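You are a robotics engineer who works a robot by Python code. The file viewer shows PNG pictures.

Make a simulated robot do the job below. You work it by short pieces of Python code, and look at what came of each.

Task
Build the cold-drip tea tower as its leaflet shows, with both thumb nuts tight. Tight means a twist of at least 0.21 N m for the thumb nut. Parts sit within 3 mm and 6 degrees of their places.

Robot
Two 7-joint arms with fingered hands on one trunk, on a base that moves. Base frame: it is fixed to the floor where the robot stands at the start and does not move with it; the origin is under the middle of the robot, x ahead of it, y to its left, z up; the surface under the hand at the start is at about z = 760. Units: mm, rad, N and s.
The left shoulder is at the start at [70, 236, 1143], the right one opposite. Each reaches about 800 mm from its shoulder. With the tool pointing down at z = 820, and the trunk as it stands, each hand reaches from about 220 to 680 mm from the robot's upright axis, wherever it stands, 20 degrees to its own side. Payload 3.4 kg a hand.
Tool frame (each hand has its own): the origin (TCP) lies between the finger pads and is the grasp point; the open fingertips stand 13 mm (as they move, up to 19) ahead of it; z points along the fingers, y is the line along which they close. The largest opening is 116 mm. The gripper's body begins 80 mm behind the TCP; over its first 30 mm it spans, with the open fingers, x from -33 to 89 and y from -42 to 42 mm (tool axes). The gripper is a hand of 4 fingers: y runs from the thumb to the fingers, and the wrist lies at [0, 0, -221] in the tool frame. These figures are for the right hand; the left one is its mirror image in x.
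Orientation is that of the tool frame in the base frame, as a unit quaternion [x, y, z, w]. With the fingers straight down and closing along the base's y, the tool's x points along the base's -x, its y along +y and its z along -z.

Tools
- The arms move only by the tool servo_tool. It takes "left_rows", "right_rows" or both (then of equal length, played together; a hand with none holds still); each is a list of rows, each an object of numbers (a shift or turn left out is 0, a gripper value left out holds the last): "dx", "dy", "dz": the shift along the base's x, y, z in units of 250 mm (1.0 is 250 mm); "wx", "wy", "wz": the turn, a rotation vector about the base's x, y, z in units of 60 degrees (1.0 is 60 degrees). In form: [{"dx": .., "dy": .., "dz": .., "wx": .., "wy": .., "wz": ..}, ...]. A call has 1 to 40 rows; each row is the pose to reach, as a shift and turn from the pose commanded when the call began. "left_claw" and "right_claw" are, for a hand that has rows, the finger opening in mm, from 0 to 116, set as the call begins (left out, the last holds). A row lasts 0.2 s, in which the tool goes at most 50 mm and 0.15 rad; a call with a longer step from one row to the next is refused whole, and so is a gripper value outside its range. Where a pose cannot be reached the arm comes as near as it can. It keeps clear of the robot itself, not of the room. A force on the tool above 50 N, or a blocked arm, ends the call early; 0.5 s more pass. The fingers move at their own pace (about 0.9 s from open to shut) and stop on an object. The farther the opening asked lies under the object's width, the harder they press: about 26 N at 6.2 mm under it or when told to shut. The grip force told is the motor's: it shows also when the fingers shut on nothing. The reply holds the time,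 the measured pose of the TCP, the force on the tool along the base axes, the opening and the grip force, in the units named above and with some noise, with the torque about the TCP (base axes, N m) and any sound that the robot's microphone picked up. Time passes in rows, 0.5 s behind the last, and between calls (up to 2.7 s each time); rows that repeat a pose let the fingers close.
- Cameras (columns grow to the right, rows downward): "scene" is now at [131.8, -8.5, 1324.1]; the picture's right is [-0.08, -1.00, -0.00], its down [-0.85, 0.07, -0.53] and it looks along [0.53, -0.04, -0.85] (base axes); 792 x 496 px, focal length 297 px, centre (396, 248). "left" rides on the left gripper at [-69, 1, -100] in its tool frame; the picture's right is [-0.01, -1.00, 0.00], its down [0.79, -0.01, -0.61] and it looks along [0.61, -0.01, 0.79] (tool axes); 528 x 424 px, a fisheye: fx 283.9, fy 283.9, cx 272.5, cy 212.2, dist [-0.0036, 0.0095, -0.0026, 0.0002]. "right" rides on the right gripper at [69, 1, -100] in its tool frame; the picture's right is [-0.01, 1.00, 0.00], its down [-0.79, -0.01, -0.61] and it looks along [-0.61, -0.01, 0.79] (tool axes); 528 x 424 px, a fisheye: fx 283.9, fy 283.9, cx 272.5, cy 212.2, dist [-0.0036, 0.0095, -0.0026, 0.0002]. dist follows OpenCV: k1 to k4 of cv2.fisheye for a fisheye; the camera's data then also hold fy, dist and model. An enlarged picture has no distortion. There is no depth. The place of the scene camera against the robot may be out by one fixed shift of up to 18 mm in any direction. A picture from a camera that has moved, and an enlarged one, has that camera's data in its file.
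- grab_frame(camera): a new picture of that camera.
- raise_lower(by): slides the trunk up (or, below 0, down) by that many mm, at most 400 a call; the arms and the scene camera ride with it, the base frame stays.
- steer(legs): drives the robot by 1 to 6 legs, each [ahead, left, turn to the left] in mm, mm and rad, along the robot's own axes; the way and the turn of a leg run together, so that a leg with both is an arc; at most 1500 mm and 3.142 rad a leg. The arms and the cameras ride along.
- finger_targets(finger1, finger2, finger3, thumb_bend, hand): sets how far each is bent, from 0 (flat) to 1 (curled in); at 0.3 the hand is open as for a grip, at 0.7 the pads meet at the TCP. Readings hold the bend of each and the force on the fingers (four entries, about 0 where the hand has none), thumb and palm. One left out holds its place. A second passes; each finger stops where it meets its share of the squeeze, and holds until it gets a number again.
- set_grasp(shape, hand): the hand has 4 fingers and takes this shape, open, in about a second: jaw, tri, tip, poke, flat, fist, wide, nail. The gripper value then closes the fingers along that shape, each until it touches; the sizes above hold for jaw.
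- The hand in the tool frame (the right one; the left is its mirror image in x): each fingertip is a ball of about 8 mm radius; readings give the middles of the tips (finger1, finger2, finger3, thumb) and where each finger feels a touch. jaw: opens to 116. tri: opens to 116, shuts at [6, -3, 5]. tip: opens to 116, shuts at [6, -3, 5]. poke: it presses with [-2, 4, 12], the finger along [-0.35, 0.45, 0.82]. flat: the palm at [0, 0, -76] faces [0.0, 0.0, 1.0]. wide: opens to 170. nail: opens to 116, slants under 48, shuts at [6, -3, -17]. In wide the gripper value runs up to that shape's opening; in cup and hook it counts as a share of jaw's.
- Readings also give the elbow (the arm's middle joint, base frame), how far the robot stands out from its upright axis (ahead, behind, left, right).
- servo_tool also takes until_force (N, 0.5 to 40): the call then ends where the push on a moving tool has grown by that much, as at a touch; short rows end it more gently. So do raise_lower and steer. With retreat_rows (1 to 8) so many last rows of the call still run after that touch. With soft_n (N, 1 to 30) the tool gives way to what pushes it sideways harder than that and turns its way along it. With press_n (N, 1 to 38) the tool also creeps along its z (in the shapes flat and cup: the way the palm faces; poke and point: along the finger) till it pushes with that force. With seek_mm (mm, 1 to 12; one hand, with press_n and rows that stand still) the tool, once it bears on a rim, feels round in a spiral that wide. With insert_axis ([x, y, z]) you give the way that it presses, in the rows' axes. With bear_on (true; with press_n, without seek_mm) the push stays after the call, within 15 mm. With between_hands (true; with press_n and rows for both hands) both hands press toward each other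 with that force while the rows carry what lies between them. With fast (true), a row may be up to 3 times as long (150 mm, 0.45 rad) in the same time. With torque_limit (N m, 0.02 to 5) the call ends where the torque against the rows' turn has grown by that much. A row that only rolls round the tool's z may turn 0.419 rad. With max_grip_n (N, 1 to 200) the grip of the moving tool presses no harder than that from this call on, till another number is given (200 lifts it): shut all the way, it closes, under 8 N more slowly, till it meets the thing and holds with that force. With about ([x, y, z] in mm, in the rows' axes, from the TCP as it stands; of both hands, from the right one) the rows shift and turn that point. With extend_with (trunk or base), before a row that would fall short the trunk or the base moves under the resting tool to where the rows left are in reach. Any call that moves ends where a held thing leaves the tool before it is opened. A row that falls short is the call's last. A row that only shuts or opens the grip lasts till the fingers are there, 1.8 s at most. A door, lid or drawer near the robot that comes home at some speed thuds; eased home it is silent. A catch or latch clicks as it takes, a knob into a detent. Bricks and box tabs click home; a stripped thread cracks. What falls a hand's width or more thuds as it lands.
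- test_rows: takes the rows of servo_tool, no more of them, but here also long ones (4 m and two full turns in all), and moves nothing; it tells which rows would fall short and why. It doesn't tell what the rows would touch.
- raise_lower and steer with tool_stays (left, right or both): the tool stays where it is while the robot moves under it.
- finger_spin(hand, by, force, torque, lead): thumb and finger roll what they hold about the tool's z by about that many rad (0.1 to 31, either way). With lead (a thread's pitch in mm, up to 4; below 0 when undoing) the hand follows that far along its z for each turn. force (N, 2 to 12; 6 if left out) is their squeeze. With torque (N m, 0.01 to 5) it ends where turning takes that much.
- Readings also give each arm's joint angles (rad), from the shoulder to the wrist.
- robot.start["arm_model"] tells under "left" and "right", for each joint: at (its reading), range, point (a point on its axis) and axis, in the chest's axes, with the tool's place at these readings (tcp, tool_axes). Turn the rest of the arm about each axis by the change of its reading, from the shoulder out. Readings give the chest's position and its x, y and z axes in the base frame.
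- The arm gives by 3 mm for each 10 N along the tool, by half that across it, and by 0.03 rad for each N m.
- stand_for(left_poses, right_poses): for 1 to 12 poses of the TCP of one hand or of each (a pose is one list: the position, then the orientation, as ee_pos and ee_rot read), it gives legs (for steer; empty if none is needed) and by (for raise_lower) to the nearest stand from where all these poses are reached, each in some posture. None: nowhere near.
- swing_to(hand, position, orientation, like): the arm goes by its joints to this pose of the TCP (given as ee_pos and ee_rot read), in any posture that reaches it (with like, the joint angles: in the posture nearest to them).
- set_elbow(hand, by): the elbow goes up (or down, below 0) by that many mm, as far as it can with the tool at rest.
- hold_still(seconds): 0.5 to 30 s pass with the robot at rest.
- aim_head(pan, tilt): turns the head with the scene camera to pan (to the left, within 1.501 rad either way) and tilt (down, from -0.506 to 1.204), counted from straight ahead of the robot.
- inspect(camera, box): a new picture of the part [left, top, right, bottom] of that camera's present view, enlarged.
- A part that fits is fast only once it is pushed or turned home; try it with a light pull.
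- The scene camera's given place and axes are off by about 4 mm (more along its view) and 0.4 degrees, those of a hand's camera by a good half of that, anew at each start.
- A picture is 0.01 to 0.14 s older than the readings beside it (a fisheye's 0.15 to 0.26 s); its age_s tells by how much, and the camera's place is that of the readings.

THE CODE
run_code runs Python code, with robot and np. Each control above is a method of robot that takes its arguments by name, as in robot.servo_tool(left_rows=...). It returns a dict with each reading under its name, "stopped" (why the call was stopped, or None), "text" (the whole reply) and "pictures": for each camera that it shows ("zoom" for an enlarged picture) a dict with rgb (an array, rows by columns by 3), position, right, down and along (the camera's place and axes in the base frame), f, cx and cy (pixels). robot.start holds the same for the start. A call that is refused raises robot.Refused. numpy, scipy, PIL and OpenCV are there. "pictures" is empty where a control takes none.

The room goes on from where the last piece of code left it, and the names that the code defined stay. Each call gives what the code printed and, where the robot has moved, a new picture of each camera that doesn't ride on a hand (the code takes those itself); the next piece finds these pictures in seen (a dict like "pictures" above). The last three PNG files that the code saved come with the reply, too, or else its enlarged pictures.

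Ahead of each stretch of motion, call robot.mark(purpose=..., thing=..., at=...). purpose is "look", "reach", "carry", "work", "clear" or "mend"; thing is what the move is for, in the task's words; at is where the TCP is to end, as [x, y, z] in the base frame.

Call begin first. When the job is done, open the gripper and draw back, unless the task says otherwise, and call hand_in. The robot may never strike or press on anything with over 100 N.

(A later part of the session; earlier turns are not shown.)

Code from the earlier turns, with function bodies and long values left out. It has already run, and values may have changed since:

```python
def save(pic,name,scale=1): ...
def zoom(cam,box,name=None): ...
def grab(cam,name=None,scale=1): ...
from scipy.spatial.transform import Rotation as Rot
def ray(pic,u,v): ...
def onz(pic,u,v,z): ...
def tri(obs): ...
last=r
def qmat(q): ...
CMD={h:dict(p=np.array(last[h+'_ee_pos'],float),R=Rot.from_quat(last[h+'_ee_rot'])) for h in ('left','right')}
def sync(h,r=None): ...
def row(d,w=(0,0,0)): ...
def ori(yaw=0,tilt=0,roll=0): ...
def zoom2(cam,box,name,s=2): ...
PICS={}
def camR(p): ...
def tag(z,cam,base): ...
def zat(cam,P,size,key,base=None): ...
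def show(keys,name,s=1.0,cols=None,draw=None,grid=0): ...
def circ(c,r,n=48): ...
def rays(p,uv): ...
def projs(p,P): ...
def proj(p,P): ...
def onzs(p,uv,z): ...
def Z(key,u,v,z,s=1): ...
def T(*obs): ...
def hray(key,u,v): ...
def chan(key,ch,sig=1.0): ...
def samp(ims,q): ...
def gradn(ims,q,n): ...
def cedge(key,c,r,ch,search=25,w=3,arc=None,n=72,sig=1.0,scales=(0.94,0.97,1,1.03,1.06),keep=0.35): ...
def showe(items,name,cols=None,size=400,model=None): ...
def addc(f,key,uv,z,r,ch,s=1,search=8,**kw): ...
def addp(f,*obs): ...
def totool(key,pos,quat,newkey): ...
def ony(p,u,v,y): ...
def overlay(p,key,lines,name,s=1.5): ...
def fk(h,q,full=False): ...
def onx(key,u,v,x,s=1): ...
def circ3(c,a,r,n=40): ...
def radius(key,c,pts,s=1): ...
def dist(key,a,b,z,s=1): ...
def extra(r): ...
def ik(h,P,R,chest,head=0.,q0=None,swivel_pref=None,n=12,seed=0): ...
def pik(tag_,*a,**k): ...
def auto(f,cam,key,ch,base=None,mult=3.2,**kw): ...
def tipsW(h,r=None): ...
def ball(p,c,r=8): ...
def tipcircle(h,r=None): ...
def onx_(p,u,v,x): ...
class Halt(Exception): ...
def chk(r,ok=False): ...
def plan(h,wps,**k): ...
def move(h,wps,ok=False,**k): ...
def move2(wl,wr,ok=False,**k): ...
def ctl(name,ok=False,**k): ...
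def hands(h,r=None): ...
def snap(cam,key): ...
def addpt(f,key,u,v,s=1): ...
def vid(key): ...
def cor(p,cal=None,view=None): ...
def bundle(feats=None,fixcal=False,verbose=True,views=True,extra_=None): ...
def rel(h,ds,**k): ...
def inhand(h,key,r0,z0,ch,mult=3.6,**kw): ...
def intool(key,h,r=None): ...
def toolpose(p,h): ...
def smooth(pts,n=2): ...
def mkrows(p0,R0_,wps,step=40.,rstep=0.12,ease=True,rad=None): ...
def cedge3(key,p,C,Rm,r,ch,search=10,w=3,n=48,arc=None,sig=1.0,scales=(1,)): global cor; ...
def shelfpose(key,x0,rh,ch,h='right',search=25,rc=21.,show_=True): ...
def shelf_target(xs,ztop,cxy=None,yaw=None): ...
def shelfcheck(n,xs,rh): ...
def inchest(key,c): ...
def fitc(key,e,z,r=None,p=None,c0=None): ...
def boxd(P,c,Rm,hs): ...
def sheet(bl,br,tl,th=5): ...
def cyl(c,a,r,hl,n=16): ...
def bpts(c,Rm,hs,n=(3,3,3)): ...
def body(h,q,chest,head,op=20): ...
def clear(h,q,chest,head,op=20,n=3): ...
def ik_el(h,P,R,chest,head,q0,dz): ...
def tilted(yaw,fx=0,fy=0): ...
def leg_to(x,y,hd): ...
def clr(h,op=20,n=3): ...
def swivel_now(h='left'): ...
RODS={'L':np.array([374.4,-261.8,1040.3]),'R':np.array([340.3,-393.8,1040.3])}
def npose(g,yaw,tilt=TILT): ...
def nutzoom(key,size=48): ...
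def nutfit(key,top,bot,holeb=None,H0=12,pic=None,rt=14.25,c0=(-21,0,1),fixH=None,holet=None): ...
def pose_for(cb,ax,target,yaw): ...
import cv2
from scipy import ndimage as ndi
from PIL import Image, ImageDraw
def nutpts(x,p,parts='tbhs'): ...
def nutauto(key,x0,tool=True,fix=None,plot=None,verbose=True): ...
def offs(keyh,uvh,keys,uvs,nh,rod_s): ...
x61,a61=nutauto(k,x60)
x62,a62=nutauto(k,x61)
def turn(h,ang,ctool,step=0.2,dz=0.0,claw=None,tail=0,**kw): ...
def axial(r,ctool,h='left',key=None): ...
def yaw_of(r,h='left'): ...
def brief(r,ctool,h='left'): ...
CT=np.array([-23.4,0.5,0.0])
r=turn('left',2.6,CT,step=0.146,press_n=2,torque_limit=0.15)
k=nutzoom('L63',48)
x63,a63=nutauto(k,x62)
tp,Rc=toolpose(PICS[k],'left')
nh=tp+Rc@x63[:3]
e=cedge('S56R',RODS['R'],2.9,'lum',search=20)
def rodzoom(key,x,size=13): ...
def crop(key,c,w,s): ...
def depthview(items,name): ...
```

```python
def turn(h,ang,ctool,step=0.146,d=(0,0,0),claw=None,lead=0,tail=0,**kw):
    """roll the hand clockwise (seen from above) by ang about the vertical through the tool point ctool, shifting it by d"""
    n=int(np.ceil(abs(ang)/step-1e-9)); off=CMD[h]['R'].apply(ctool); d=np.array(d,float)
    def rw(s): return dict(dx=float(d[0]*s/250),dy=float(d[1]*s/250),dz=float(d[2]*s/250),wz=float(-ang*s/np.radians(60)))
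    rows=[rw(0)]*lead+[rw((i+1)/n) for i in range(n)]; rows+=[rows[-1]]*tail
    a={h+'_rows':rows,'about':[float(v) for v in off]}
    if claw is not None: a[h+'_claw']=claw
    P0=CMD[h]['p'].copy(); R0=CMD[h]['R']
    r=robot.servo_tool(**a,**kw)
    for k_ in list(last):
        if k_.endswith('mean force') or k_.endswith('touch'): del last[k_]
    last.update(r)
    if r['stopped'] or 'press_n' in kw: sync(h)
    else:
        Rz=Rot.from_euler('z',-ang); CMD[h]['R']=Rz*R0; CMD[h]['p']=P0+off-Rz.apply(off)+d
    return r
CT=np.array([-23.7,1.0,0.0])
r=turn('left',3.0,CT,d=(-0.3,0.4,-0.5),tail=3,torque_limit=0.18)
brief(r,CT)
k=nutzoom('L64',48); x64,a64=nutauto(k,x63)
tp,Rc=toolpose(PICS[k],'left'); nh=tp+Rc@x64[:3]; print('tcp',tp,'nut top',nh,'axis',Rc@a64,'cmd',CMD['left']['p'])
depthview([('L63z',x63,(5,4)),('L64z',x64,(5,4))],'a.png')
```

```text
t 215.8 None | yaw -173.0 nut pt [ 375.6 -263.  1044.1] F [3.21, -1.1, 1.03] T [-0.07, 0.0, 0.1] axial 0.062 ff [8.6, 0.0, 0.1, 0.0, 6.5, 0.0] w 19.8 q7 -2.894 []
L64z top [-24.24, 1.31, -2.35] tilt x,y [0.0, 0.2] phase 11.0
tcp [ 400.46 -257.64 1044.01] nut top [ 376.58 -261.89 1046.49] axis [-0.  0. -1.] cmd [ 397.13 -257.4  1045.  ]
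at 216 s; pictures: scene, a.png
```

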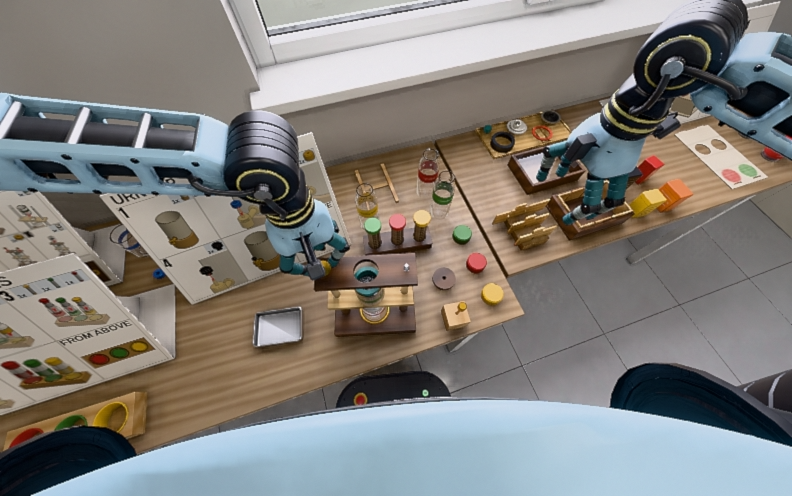

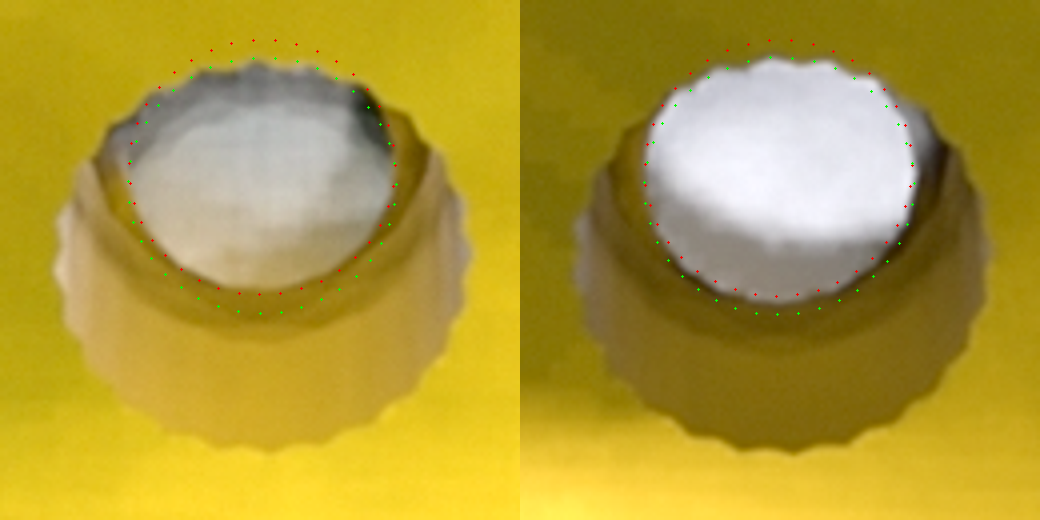

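```python
def spin(h,ang,ct0,ct1=None,step=0.146,d=(0,0,0),claw=None,lead=0,tail=0,ease=False,**kw):
    """turn the hand by ang (clockwise from above) round the rod; the rod stays at tool point ct0, going over to ct1"""
    ct0=np.array(ct0,float); ct1=ct0 if ct1 is None else np.array(ct1,float); d=np.array(d,float)
    P0=CMD[h]['p'].copy(); R0=CMD[h]['R']; X=P0+R0.apply(ct0)
    if ease:
        n=int(np.ceil(abs(ang)/step))+2; v=np.ones(n); v[[0,-1]]=0.33; v[[1,-2]]=0.67; S=np.cumsum(v)/v.sum()
    else:
        n=int(np.ceil(abs(ang)/step-1e-9)); S=np.arange(1,n+1)/n
    def pose(s):
        R=Rot.from_euler('z',-ang*s)*R0; u=min(1,3*s)
        return X+d*s-R.apply(ct0*(1-u)+ct1*u),R
    def rw(s):
        P,R=pose(s); e=(P-P0)/250
        return dict(dx=float(e[0]),dy=float(e[1]),dz=float(e[2]),wz=float(-ang*s/np.radians(60)))
    rows=[rw(0)]*lead+[rw(s) for s in S]; rows+=[rows[-1]]*tail
    a={h+'_rows':rows}
    if claw is not None: a[h+'_claw']=claw
    r=robot.servo_tool(**a,**kw)
    for k_ in list(last):
        if k_.endswith('mean force') or k_.endswith('touch'): del last[k_]
    last.update(r)
    if r['stopped'] or 'press_n' in kw: sync(h)
    else: CMD[h]['p'],CMD[h]['R']=pose(1.0)
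    return r
CT0=np.array([-24.2,1.3,0]); CT=np.array([-18.6,0,0.])
r=spin('left',-5.75,CT0,CT,step=0.42,d=(0,0,1.5),claw=42,lead=2,ease=True,fast=True,max_grip_n=9)
brief(r,CT)
k=nutzoom('L65',56); x65,a65=nutauto(k,np.r_[-18.6,0,-0.8,0,0,0],plot='a.png')
print(last['left_fingertips'])
```

```text
t 221.2 None | yaw 156.6 nut pt [ 375.7 -262.8 1045.3] F [0.5, 0.7, -0.8] T [0.0, -0.01, -0.01] axial 0.006 ff [0.0, 0.0, 0.1, 0.0, 0.0, 0.0] w 42.1 q7 2.896 []
L65z top [-17.52, 0.58, -0.96] tilt x,y [0.5, -0.2] phase 10.0
[[-19.3, 28.5, 5.4], [19.0, 28.5, 4.5], [19.2, -29.0, 5.1], [-19.2, -29.2, 4.3]]
at 221 s; pictures: scene, a.png
```

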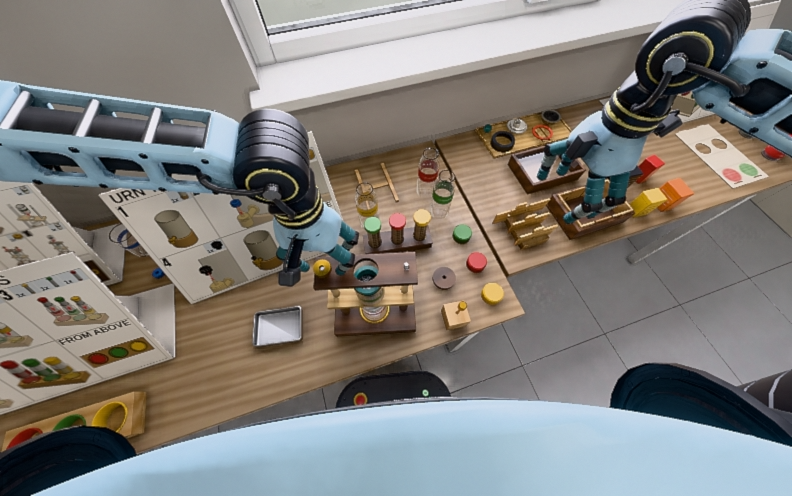

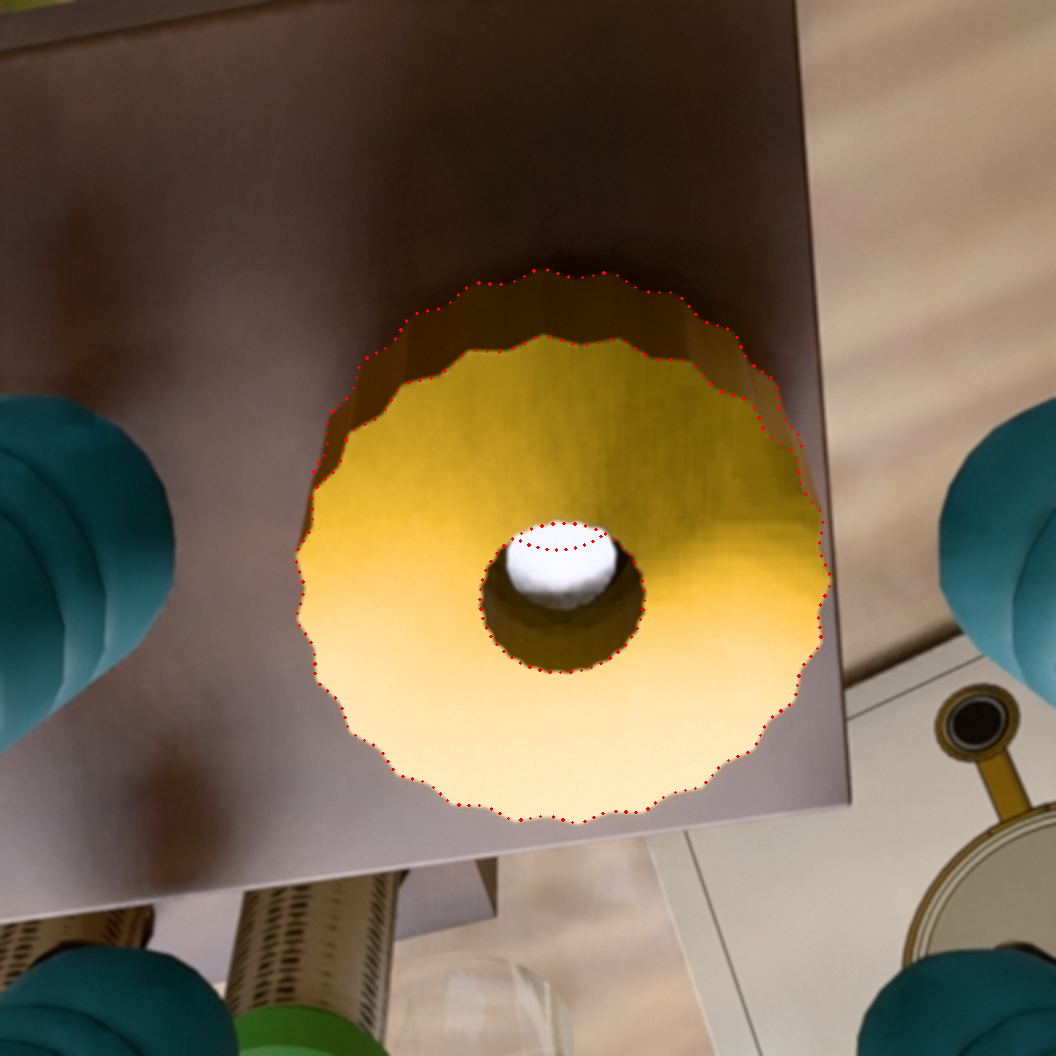

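```python
CTa=np.array([-17.6,0.5,0]); CT=np.array([-18.1,0.2,0.])
r=spin('left',5.75,CTa,CT,step=0.24,d=(0,0,-1.15),claw=14,lead=3,tail=2,ease=True,fast=True,torque_limit=0.2)
brief(r,CT)
k=nutzoom('L66',48); x66,a66=nutauto(k,np.r_[-18.1,0.2,-1,0,0,0])
depthview([('L66z',x66,(4,3))],'a.png')
```

```text
t 228.5 None | yaw -172.8 nut pt [ 374.3 -263.8 1044.1] F [0.18, 1.15, 1.45] T [0.04, 0.03, -0.03] axial -0.01 ff [4.0, 0.1, 0.0, 0.1, 4.8, 0.0] w 22.0 q7 -2.868 []
L66z top [-17.66, 0.28, -1.4] tilt x,y [0.1, 0.1] phase 2.7
at 228 s; pictures: scene, a.png
```

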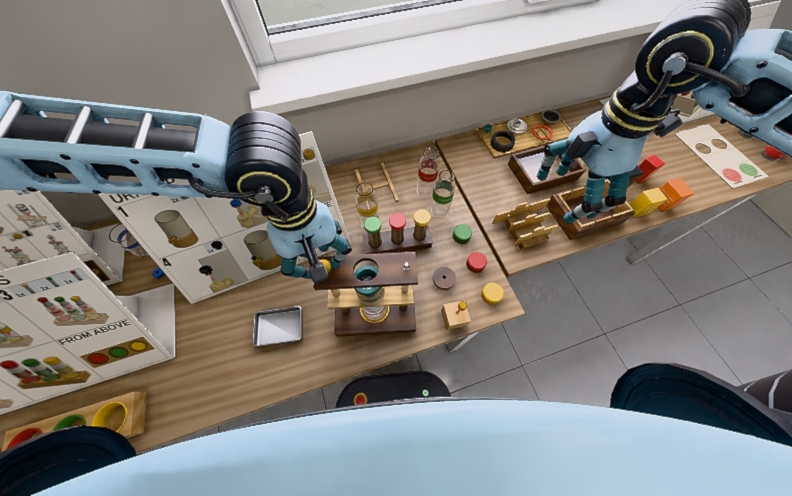

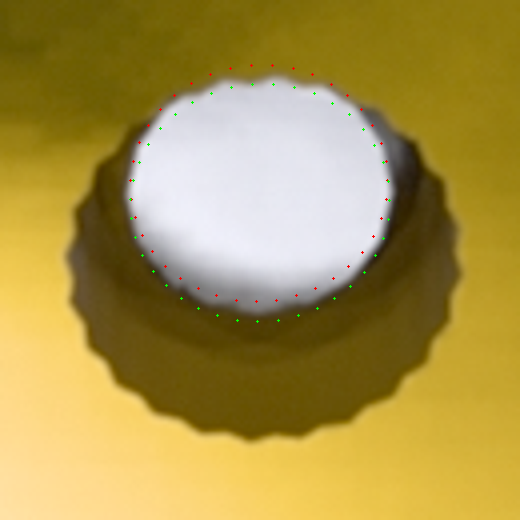

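```python
def stroke(ct,ang=5.75,back=5.75,step=0.24,tl=0.12,grip=9,up=0.3,key=None,ds=(3,2)):
    r=spin('left',-back,ct,step=0.42,d=(0,0,up),claw=42,lead=2,ease=True,fast=True)
    if r['stopped']: brief(r,ct); raise RuntimeError('stopped on the way back')
    kw=dict(fast=True) if step>0.15 else {}
    r=spin('left',ang,ct,step=step,d=(0,0,-1.25*ang/2/np.pi),claw=14,lead=3,tail=2,ease=step>0.15,torque_limit=tl,max_grip_n=grip,**kw)
    brief(r,ct)
    k=nutzoom(key,48); x,a=nutauto(k,np.r_[ct[0],ct[1],-1,0,0,0]); depthview([(k,x,ds)],'a.png')
    return r,x
CT=np.array([-17.9,0.2,0.])
r,x67=stroke(CT,key='L67')
```

```text
t 240.4 None | yaw -173.0 nut pt [ 374.3 -262.  1043.2] F [0.38, 1.52, -0.09] T [-0.01, -0.03, 0.03] axial 0.056 ff [7.8, 0.0, 0.0, 0.0, 9.1, 0.0] w 21.5 q7 -2.868 []
L67z top [-17.96, 0.93, -0.75] tilt x,y [0.4, 0.1] phase 13.4
at 240 s; pictures: scene, a.png
```

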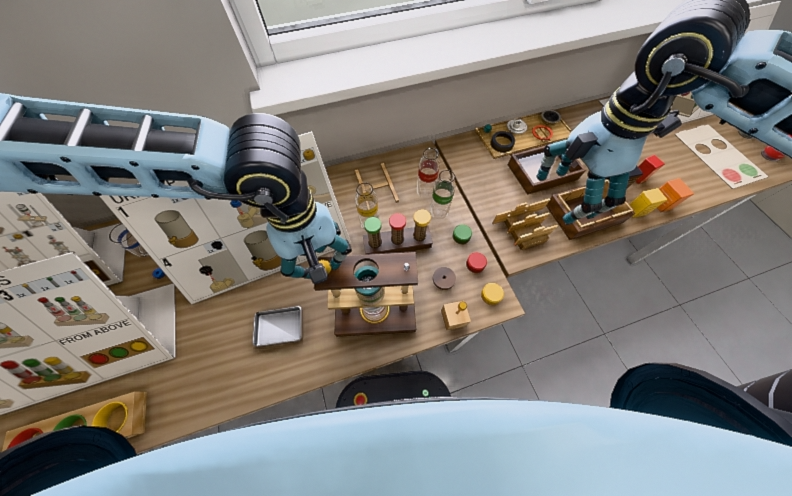

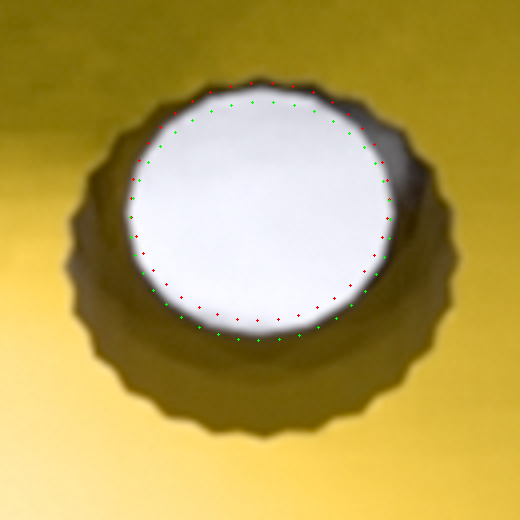

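```python
r,x68=stroke(CT,step=0.2,up=0.1,key='L68',ds=(2,1))
```

```text
t 253.2 None | yaw -172.8 nut pt [ 375.4 -263.2 1041.6] F [1.06, 1.71, 0.76] T [0.04, 0.02, -0.01] axial 0.018 ff [8.0, 0.0, 0.0, 0.1, 9.5, 0.0] w 20.7 q7 -2.864 []
L68z top [-17.75, 0.55, -1.15] tilt x,y [0.2, 0.1] phase 10.9
at 253 s; pictures: scene, a.png
```

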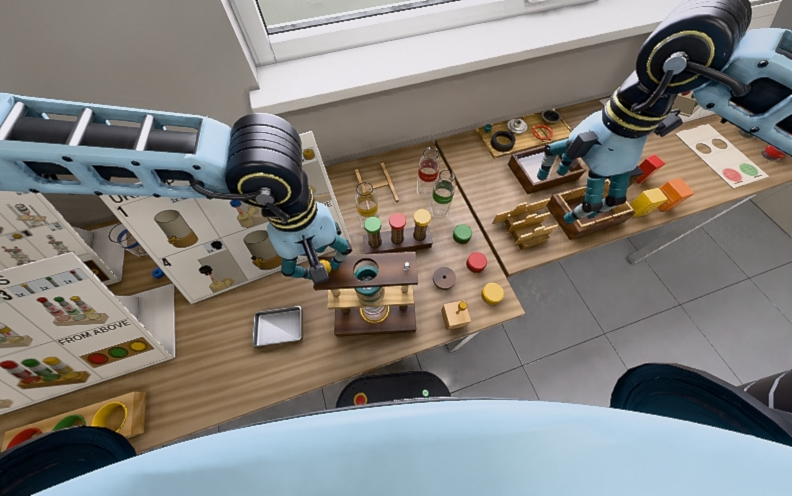

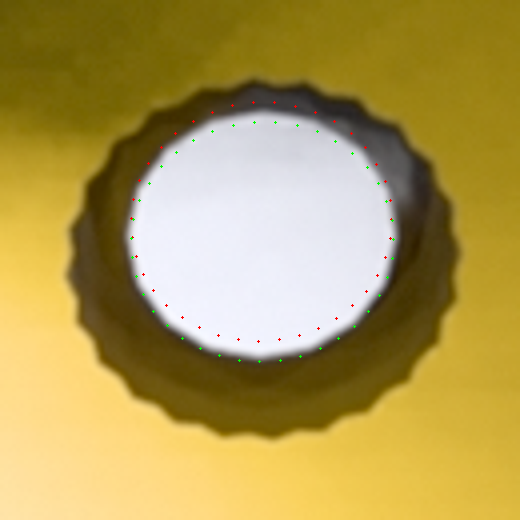

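```python
r,x69=stroke(CT,ang=5.1,step=0.146,up=0.1,key='L69',ds=(1,0))
print(r['text'][:300])
```

```text
t 264.8 stopped in row 26 (left hand): the torque grew by the amount asked; the commanded pose is now the measured one | yaw -29.2 nut pt [ 376.  -263.2 1041.3] F [1.5, -0.2, 0.2] T [-0.01, 0.02, 0.03] axial 0.02 ff [10.1, 0.1, 0.1, 0.0, 9.4, 0.1] w 19.1 q7 -0.248 []
L69z top [-16.12, 1.63, -0.97] tilt x,y [0.5, -0.4] phase 1.2
time: 264.8
left_ee_pos: [360.3, -254.6, 1041.3]
left_ee_rot: [0.252, 0.968, 0.001, -0.001]
left_wrist_force: [1.5, -0.2, 0.2]
left_torque: [-0.01, 0.02, 0.03]
left_grip_width: 19.1
left_gripper_force: 9.6
left_shape: tip
left_bend: [0.62, 0.71, 0.72, 0.63]
left_finger forces: [10.1, 0.1, 0.1, 0.0,
at 265 s; pictures: scene, a.png
```

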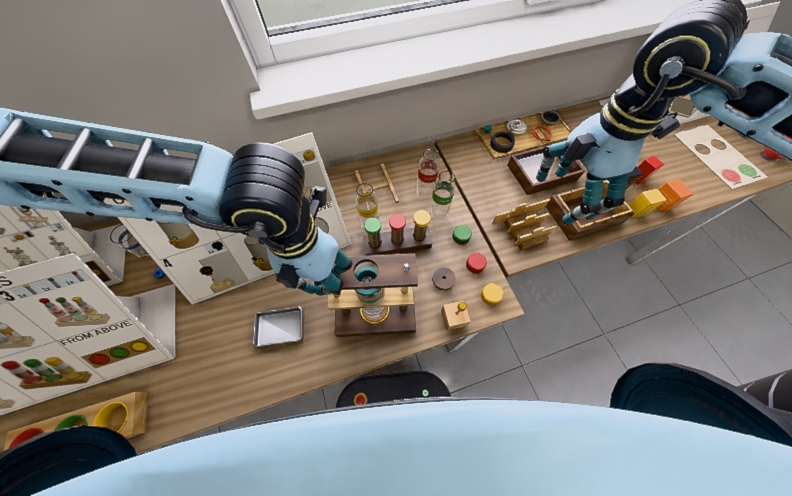

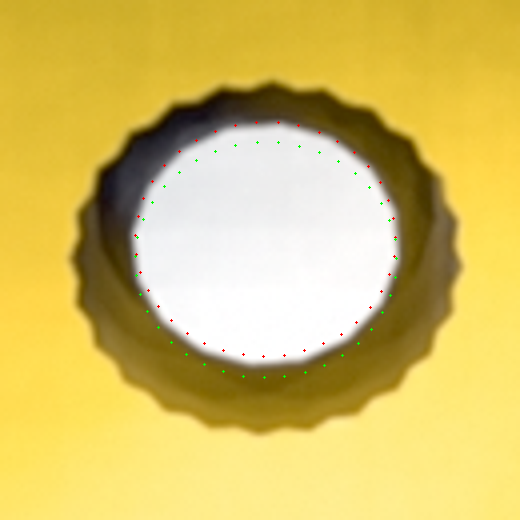

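```python
def rodcheck(key,which='R'):
    zat('scene',RODS[which],40,key); e=cedge(key,RODS[which],2.9,'lum',search=25); print('rod',which,fitc(key,e,1040.3,None))
rodcheck('S69r')
CTa=np.array([-16.1,1.6,0]); CT=np.array([-18.1,0.3,0.])
r=spin('left',-0.45,CTa,CT,step=0.146,claw=36,lead=1)
k=nutzoom('L70',48); x70,a=nutauto(k,np.r_[CT[0],CT[1],-1,0,0,0])
brief(r,CT)
```

```text
rod R (array([ 340.17, -393.9 , 1040.3 ,    3.03]), 0.04)
L70z top [-19.47, 0.35, -0.68] tilt x,y [0.3, -0.3] phase 12.4
t 267.0 None | yaw -3.3 nut pt [ 373.1 -261.8 1043. ] F [0.1, -0.1, 0.2] T [0.02, 0.0, -0.02] axial -0.018 ff [0.1, 0.0, 0.0, 0.1, 0.1, 0.0] w 35.7 q7 0.23 []
at 267 s; pictures: scene, 671_zoom.png, 675_zoom.png
```

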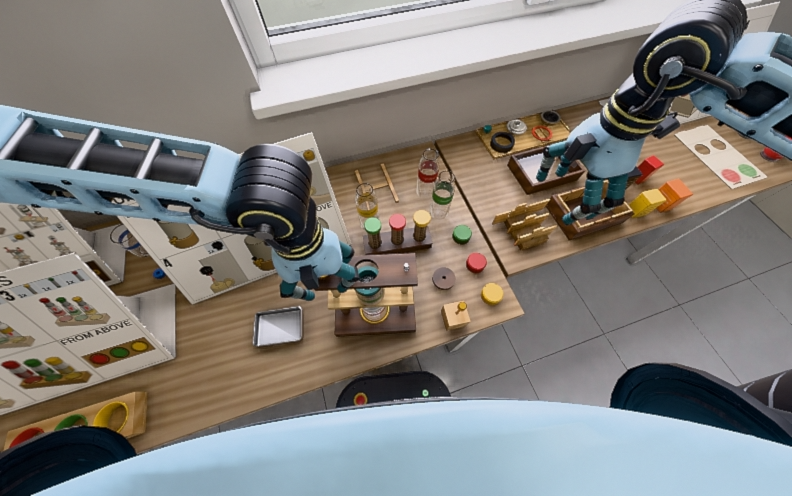

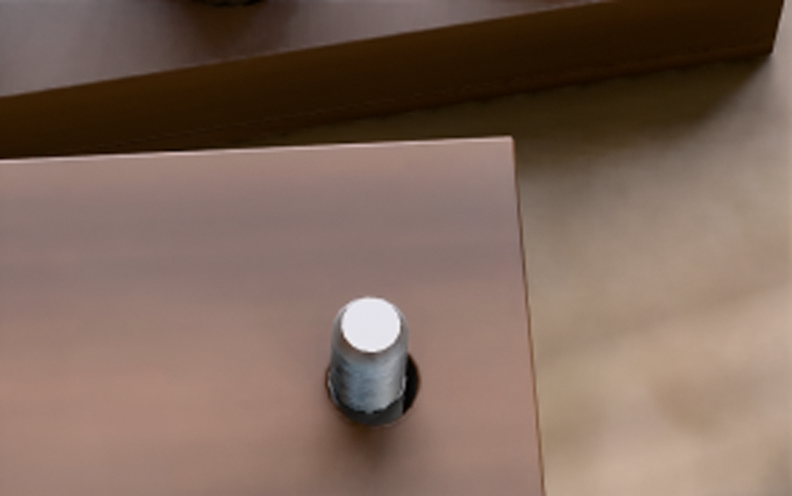

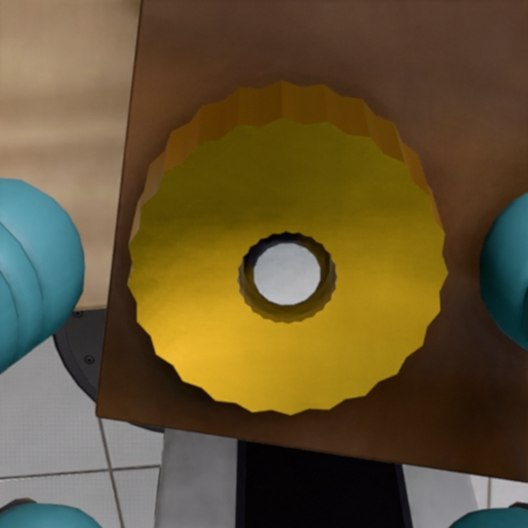

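```python
def nutangle(key,x):
    tp,Rc=toolpose(PICS[key],'left'); v=Rc@np.array([np.cos(x[5]),np.sin(x[5]),0]); return (-np.degrees(np.arctan2(v[1],v[0])))%15
print('nut angle before',nutangle('L69z',x69),nutangle('L70z',x70))
CT=np.array([-19.2,0.3,0.])
r=spin('left',0.2,CT,step=0.04,claw=8,lead=4,tail=1,max_grip_n=20,torque_limit=0.33)
brief(r,CT)
k=nutzoom('L71',48); x71,a=nutauto(k,np.r_[CT[0],CT[1],-1,0,0,0]); print('nut angle',nutangle(k,x71))
rodcheck('S71r')
show([k,'S71r'],'a.png',1)
```

```text
nut angle before 0.30030913681432025 0.6098762312506381
t 269.7 None | yaw -14.8 nut pt [ 375.5 -261.9 1041.1] F [-1.7, -2.9, 0.0] T [0.0, 0.03, 0.07] axial 0.132 ff [18.9, 0.0, 0.1, 0.1, 20.1, 0.0] w 21.0 q7 0.016 []
L71z top [-19.22, 0.55, -1.38] tilt x,y [0.4, -0.7] phase 3.5
nut angle 3.2060648428397087
rod R (array([ 340.18, -394.11, 1040.3 ,    3.02]), 0.03)
at 270 s; pictures: scene, a.png
```

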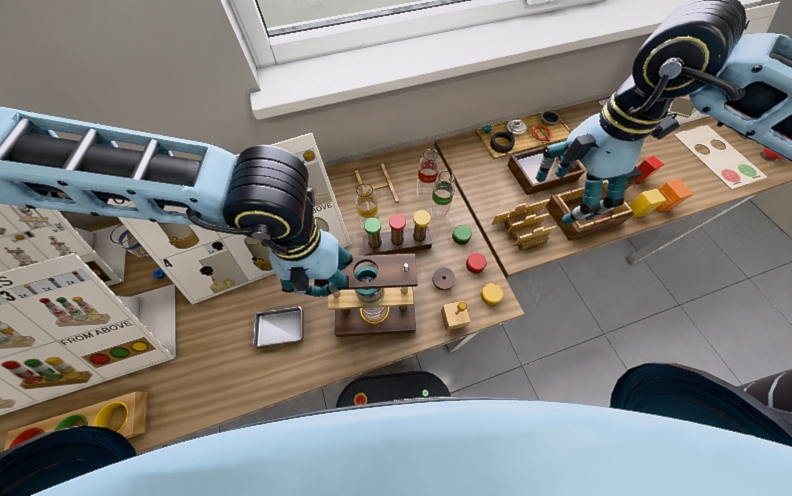

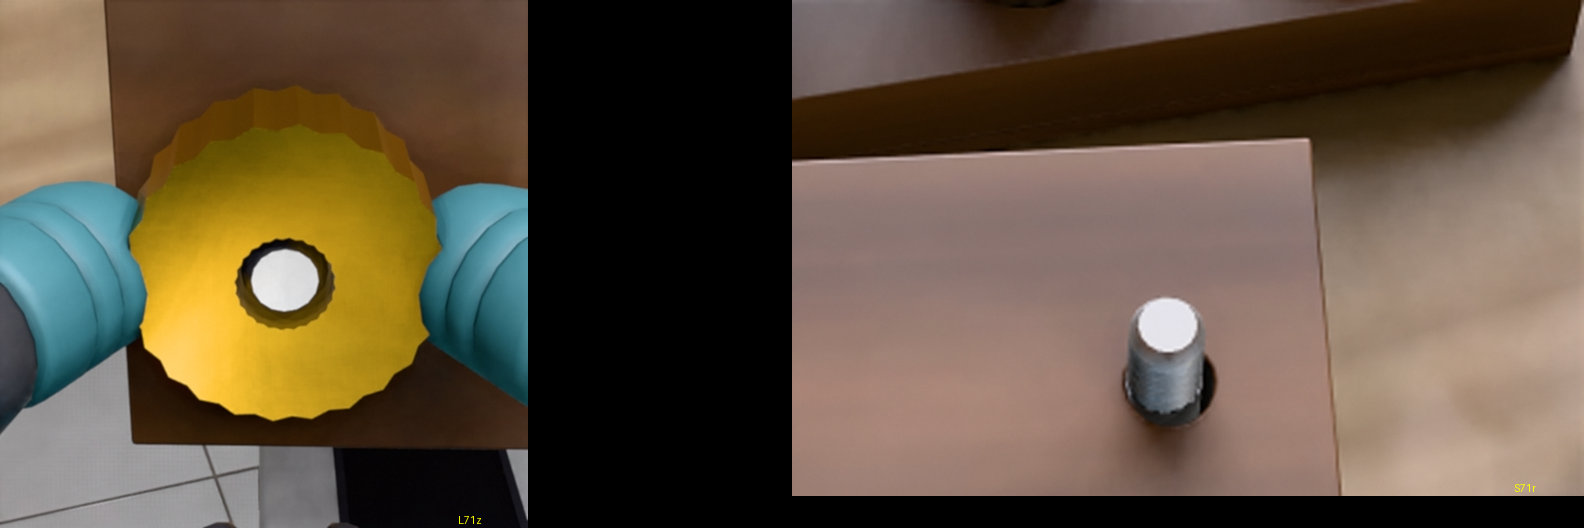

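```python
r=spin('left',0.25,CT,step=0.04,tail=1,torque_limit=0.27)
brief(r,CT)
k=nutzoom('L72',48); x72,a=nutauto(k,np.r_[CT[0],CT[1],-1,0,0,0]); print('nut angle',nutangle(k,x72))
rodcheck('S72r')
show([k,'S72r'],'a.png',1)
```

```text
t 271.5 None | yaw -28.7 nut pt [ 375.  -262.2 1041.1] F [0.0, -3.2, -0.3] T [-0.02, 0.01, 0.09] axial 0.144 ff [18.9, 0.0, 0.0, 0.0, 21.9, 0.0] w 20.5 q7 -0.236 []
L72z top [-19.03, 0.67, -1.1] tilt x,y [0.6, -0.3] phase 12.6
nut angle 11.15587589331588
rod R (array([ 340.18, -394.02, 1040.3 ,    3.02]), 0.04)
at 272 s; pictures: scene, a.png
```

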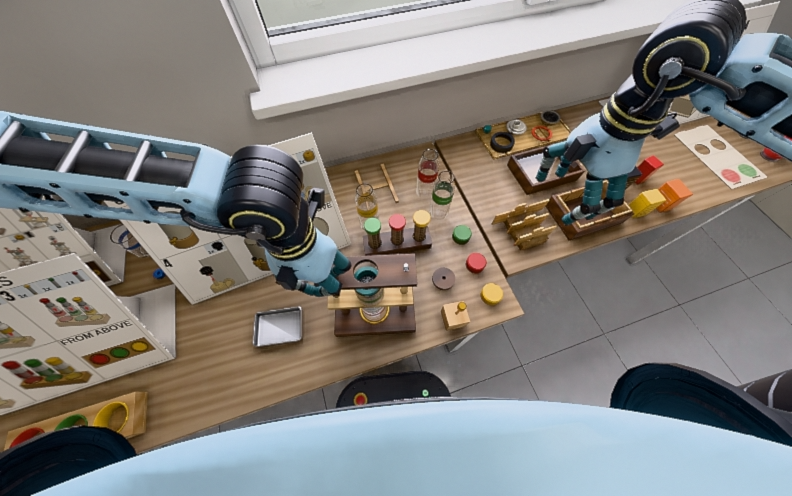

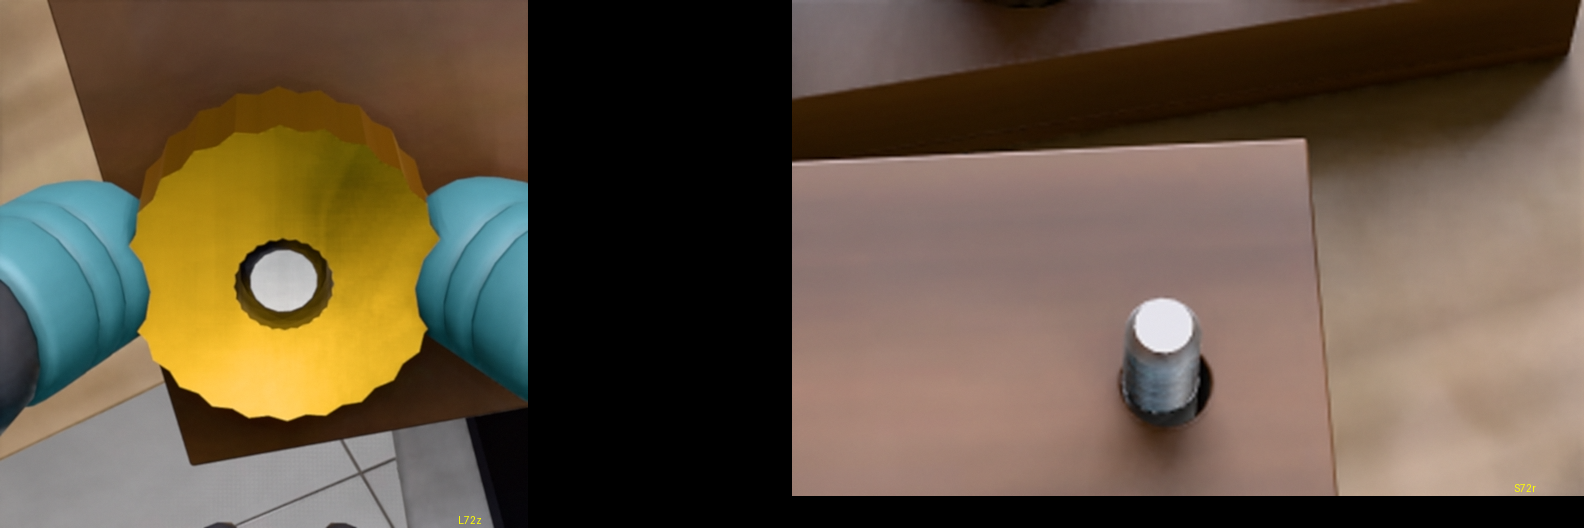

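```python
r=spin('left',0.9,CT,step=0.05,claw=0,lead=1,tail=1,max_grip_n=26,torque_limit=0.2)
brief(r,CT)
k=nutzoom('L73',48); x73,a=nutauto(k,np.r_[CT[0],CT[1],-1,0,0,0]); print('nut angle',nutangle(k,x73))
rodcheck('S73r')
show([k,'S73r'],'a.png',1)
```

```text
t 277.8 None | yaw -80.5 nut pt [ 375.8 -257.4 1040.9] F [-1.0, 6.3, 1.3] T [0.02, 0.01, 0.17] axial 0.167 ff [25.7, 0.0, 0.0, 0.0, 23.2, 0.0] w 19.4 q7 -1.206 []
L73z top [-21.03, 1.11, 6.23] tilt x,y [3.5, 18.2] phase 6.1
nut angle 11.538467334902421
rod R (array([ 340.13, -394.02, 1040.3 ,    3.02]), 0.03)
at 278 s; pictures: scene, a.png
```

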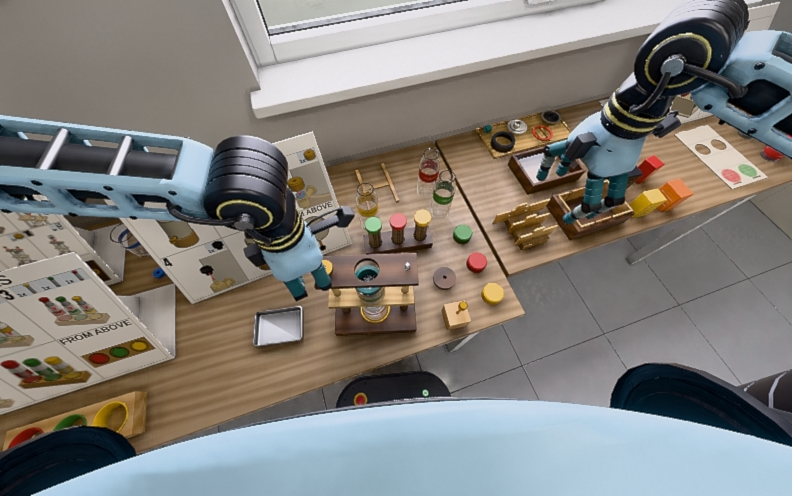

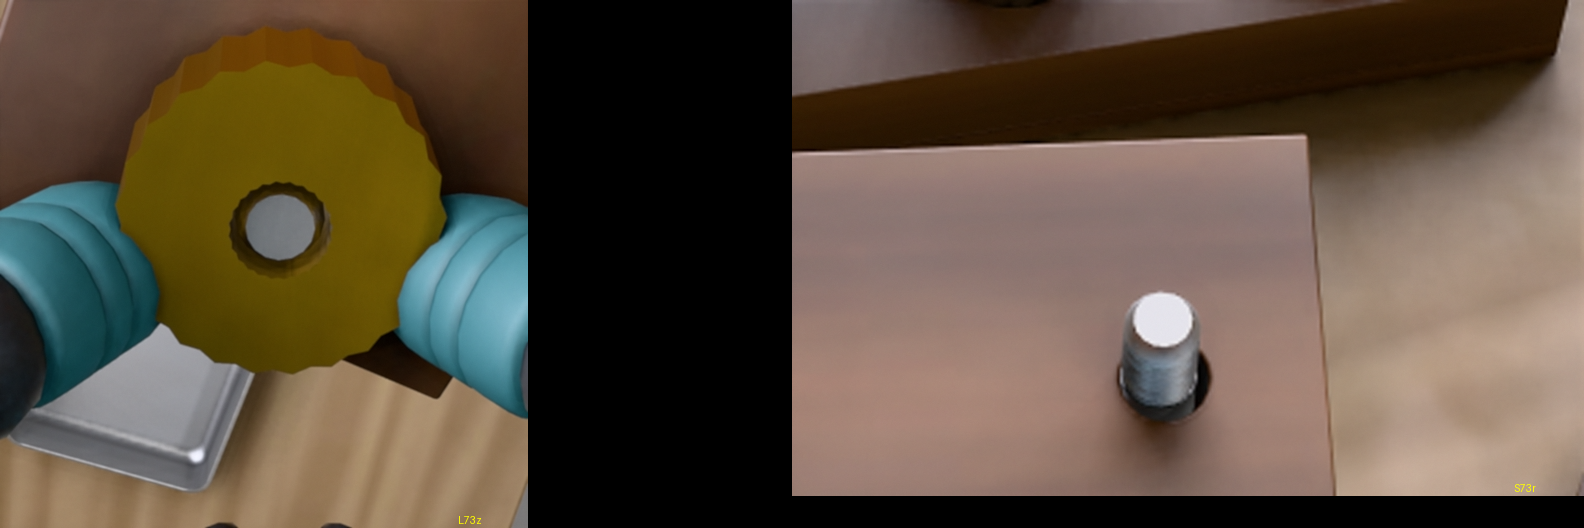

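```python
x73,a=nutauto('L73z',np.r_[-24.2,0.8,-1.4,0,0,0],plot='b.png'); print('nut angle',nutangle('L73z',x73))
print(last['left_fingertips'],last.get('left_touch'))
def roddepth(key,x):
    p=intool(key,'left'); im=PICS[key]['rgb']; g=cv2.GaussianBlur(im,(0,0),0.8).astype(np.float32)
    gm=np.sqrt(sum(cv2.Sobel(g[...,i],cv2.CV_32F,1,0)**2+cv2.Sobel(g[...,i],cv2.CV_32F,0,1)**2 for i in range(3)))
    b=np.linspace(0,2*np.pi,90,endpoint=False)
    from scipy.optimize import minimize
    def circfit(r0,d0):
        def f(v):
            uv=projs(p,x[:3]+np.c_[v[2]*np.cos(b),v[1]+v[2]*np.sin(b),np.full(90,v[0])]); return -ndi.map_coordinates(gm,[uv[:,1],uv[:,0]],order=1).mean()
        v0=min(([d,0,r0] for d in np.arange(d0-1.5,d0+1.5,0.1)),key=f)
        return minimize(f,v0,method='Nelder-Mead',options=dict(initial_simplex=np.vstack([v0,v0+0.08*np.eye(3)]))).x
    a=circfit(3.0,1.0); h=circfit(4.38,0.0)
    return a[0]-h[0],a,h
for kk,xx in [('L68z',x68),('L69z',x69),('L70z',x70),('L71z',x71),('L72z',x72),('L73z',x73)]:
    print(kk,*roddepth(kk,xx))
```

```text
L73z top [-24.12, 1.06, -1.19] tilt x,y [0.4, -0.4] phase 9.4
nut angle 14.77858309471084
[[-19.0, 17.1, 4.2], [18.3, 4.0, 0.0], [19.1, -5.6, -0.2], [-17.9, -16.8, 3.9]] [[-20.5, 13.1, 4.0], None, None, [-19.0, -12.8, 3.8]]
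L68z 1.3530564289465612 [1.34 0.   2.98] [-0.01 -0.    4.34]
L69z 0.8213731810109692 [ 0.76 -0.01  2.99] [-0.06 -0.    4.33]
L70z 0.8308889062557722 [0.85 0.01 2.98] [0.01 0.02 4.34]
L71z 0.8545744548776467 [0.82 0.   2.98] [-0.04  0.01  4.33]
L72z 0.8442316399942715 [ 0.84 -0.02  2.98] [-0.   -0.01  4.33]
L73z 0.8080973000145342 [ 0.81 -0.01  2.97] [ 0.   -0.    4.34]
at 278 s; pictures: b.png
```

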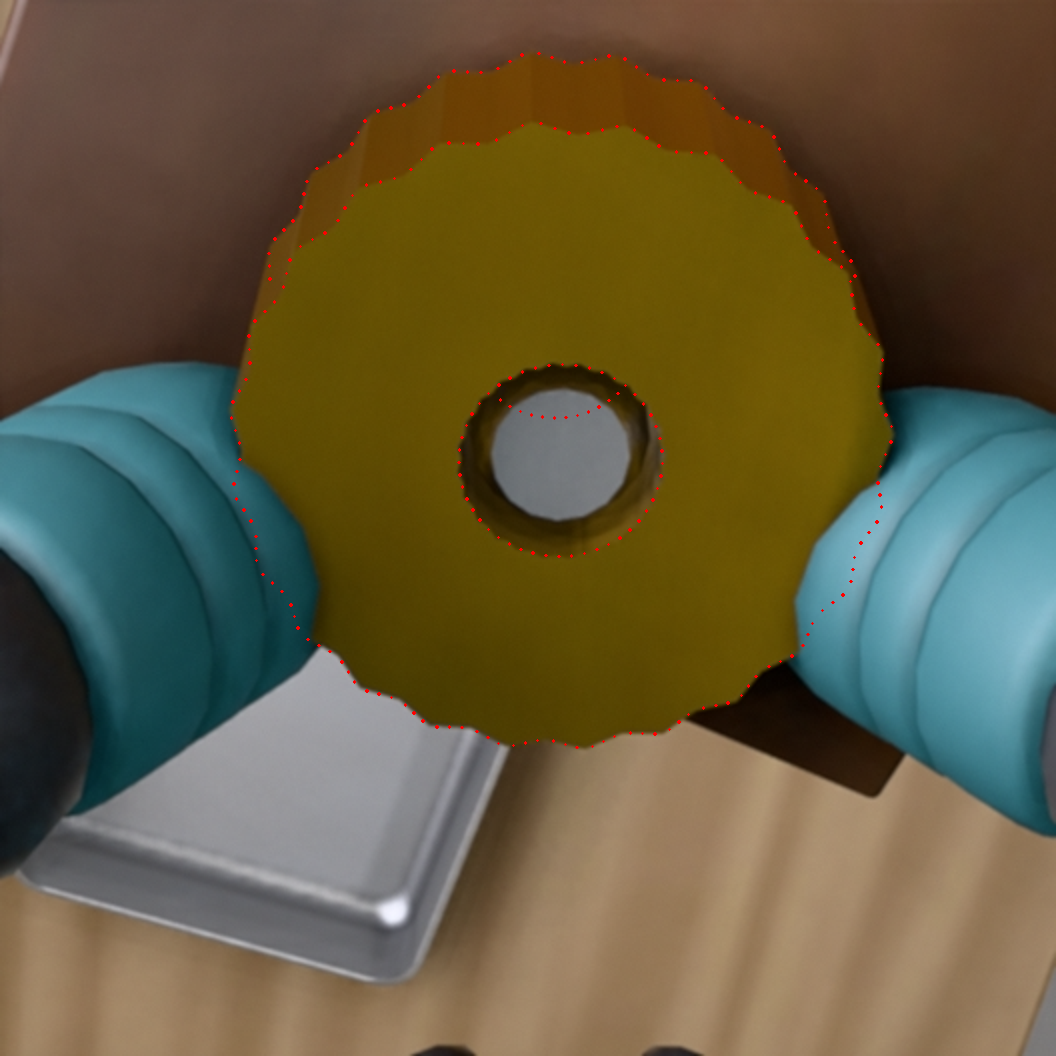

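```python
print([l for l in r['text'].split('\n') if ':' not in l or 'sound' in l or 'heard' in l])
CT=np.array([-18.5,0.2,0.])
r=spin('left',-1.75,[-20.8,0.6,0],CT,step=0.3,claw=40,lead=2,ease=True,fast=True)
k=nutzoom('L74',48); x74,a=nutauto(k,np.r_[CT[0],CT[1],-1,0,0,0],plot='a.png'); print('nut angle',nutangle(k,x74),roddepth(k,x74)[0])
brief(r,CT)
```

```text
[]
L74z top [-18.68, -0.35, 0.95] tilt x,y [4.9, -3.2] phase 11.1
nut angle 6.645426297839151 -3.3984022568920773
t 281.4 None | yaw 19.3 nut pt [ 374.8 -263.7 1040.5] F [0.7, 0.6, -0.3] T [-0.06, -0.01, -0.01] axial -0.016 ff [0.0, 0.1, 0.0, 0.0, 0.0, 0.0] w 40.5 q7 0.621 []
at 281 s; pictures: scene, a.png
```

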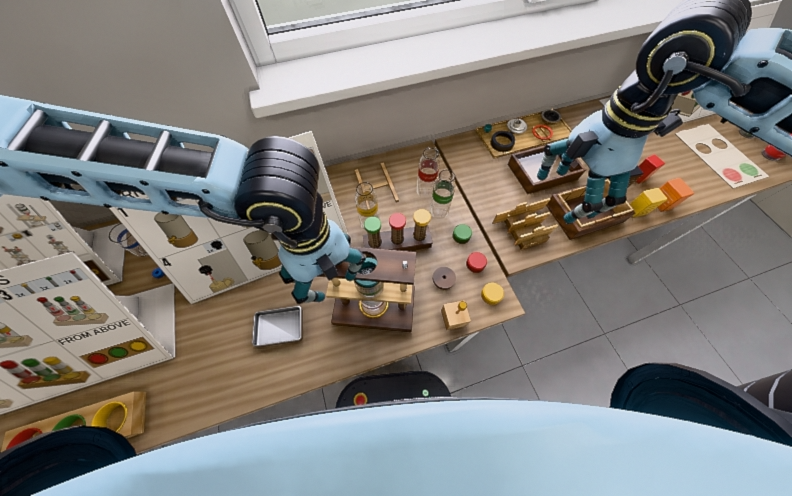

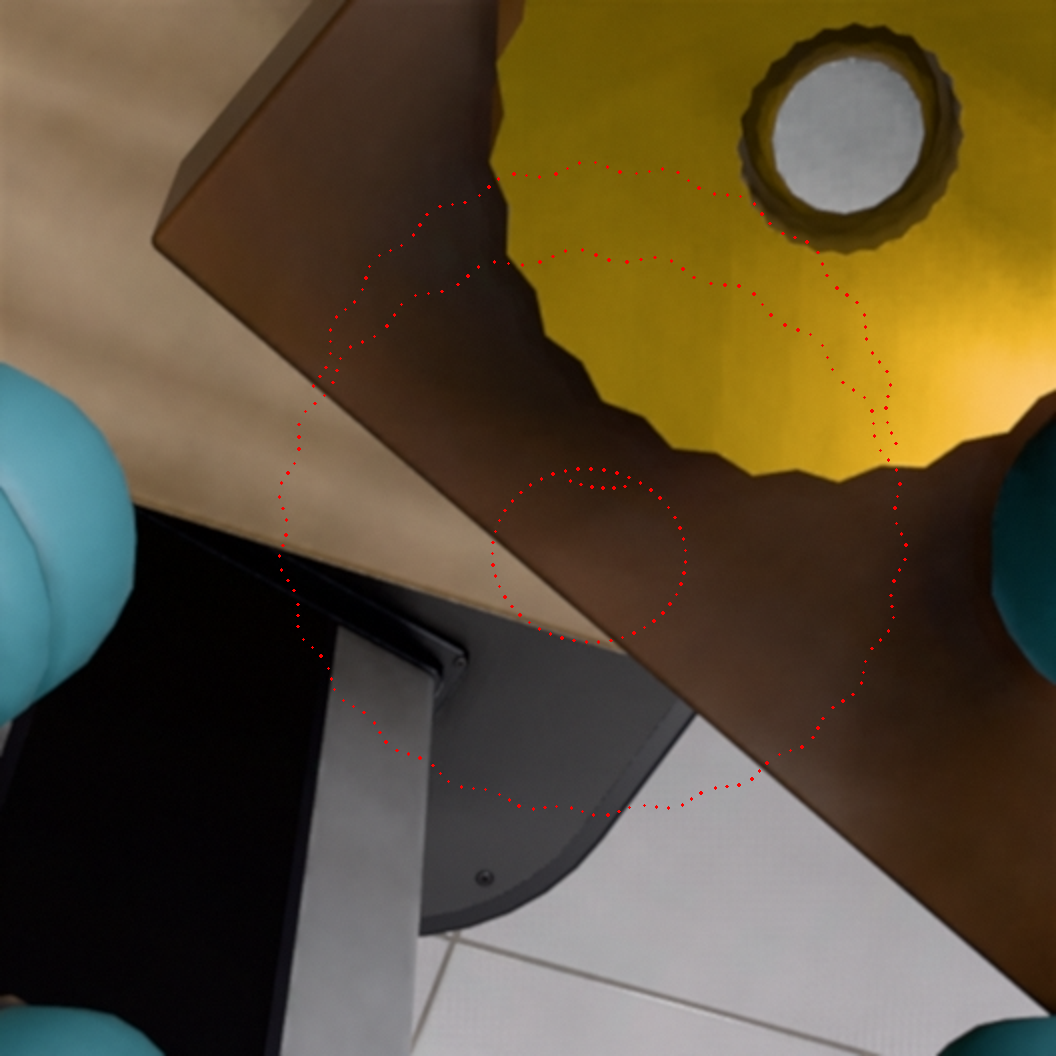

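```python
snap('scene','S75'); snap('left','L75'); snap('right','R75')
zat('scene',[365,-328,920],260,'S75z')
show(['S75z'],'a.png',1.9,grid=50,draw=[(circ(RODS['L'],4),(255,0,0)),(circ(RODS['R'],4),(255,0,0))])
show(['L75','R75'],'b.png',1.5)
print(last['left_fingertips'])
```

```text
[[-19.2, 27.7, 4.1], [18.5, 27.5, 5.7], [18.8, -27.8, 3.2], [-18.0, -28.2, 3.8]]
at 281 s; pictures: a.png, b.png
```

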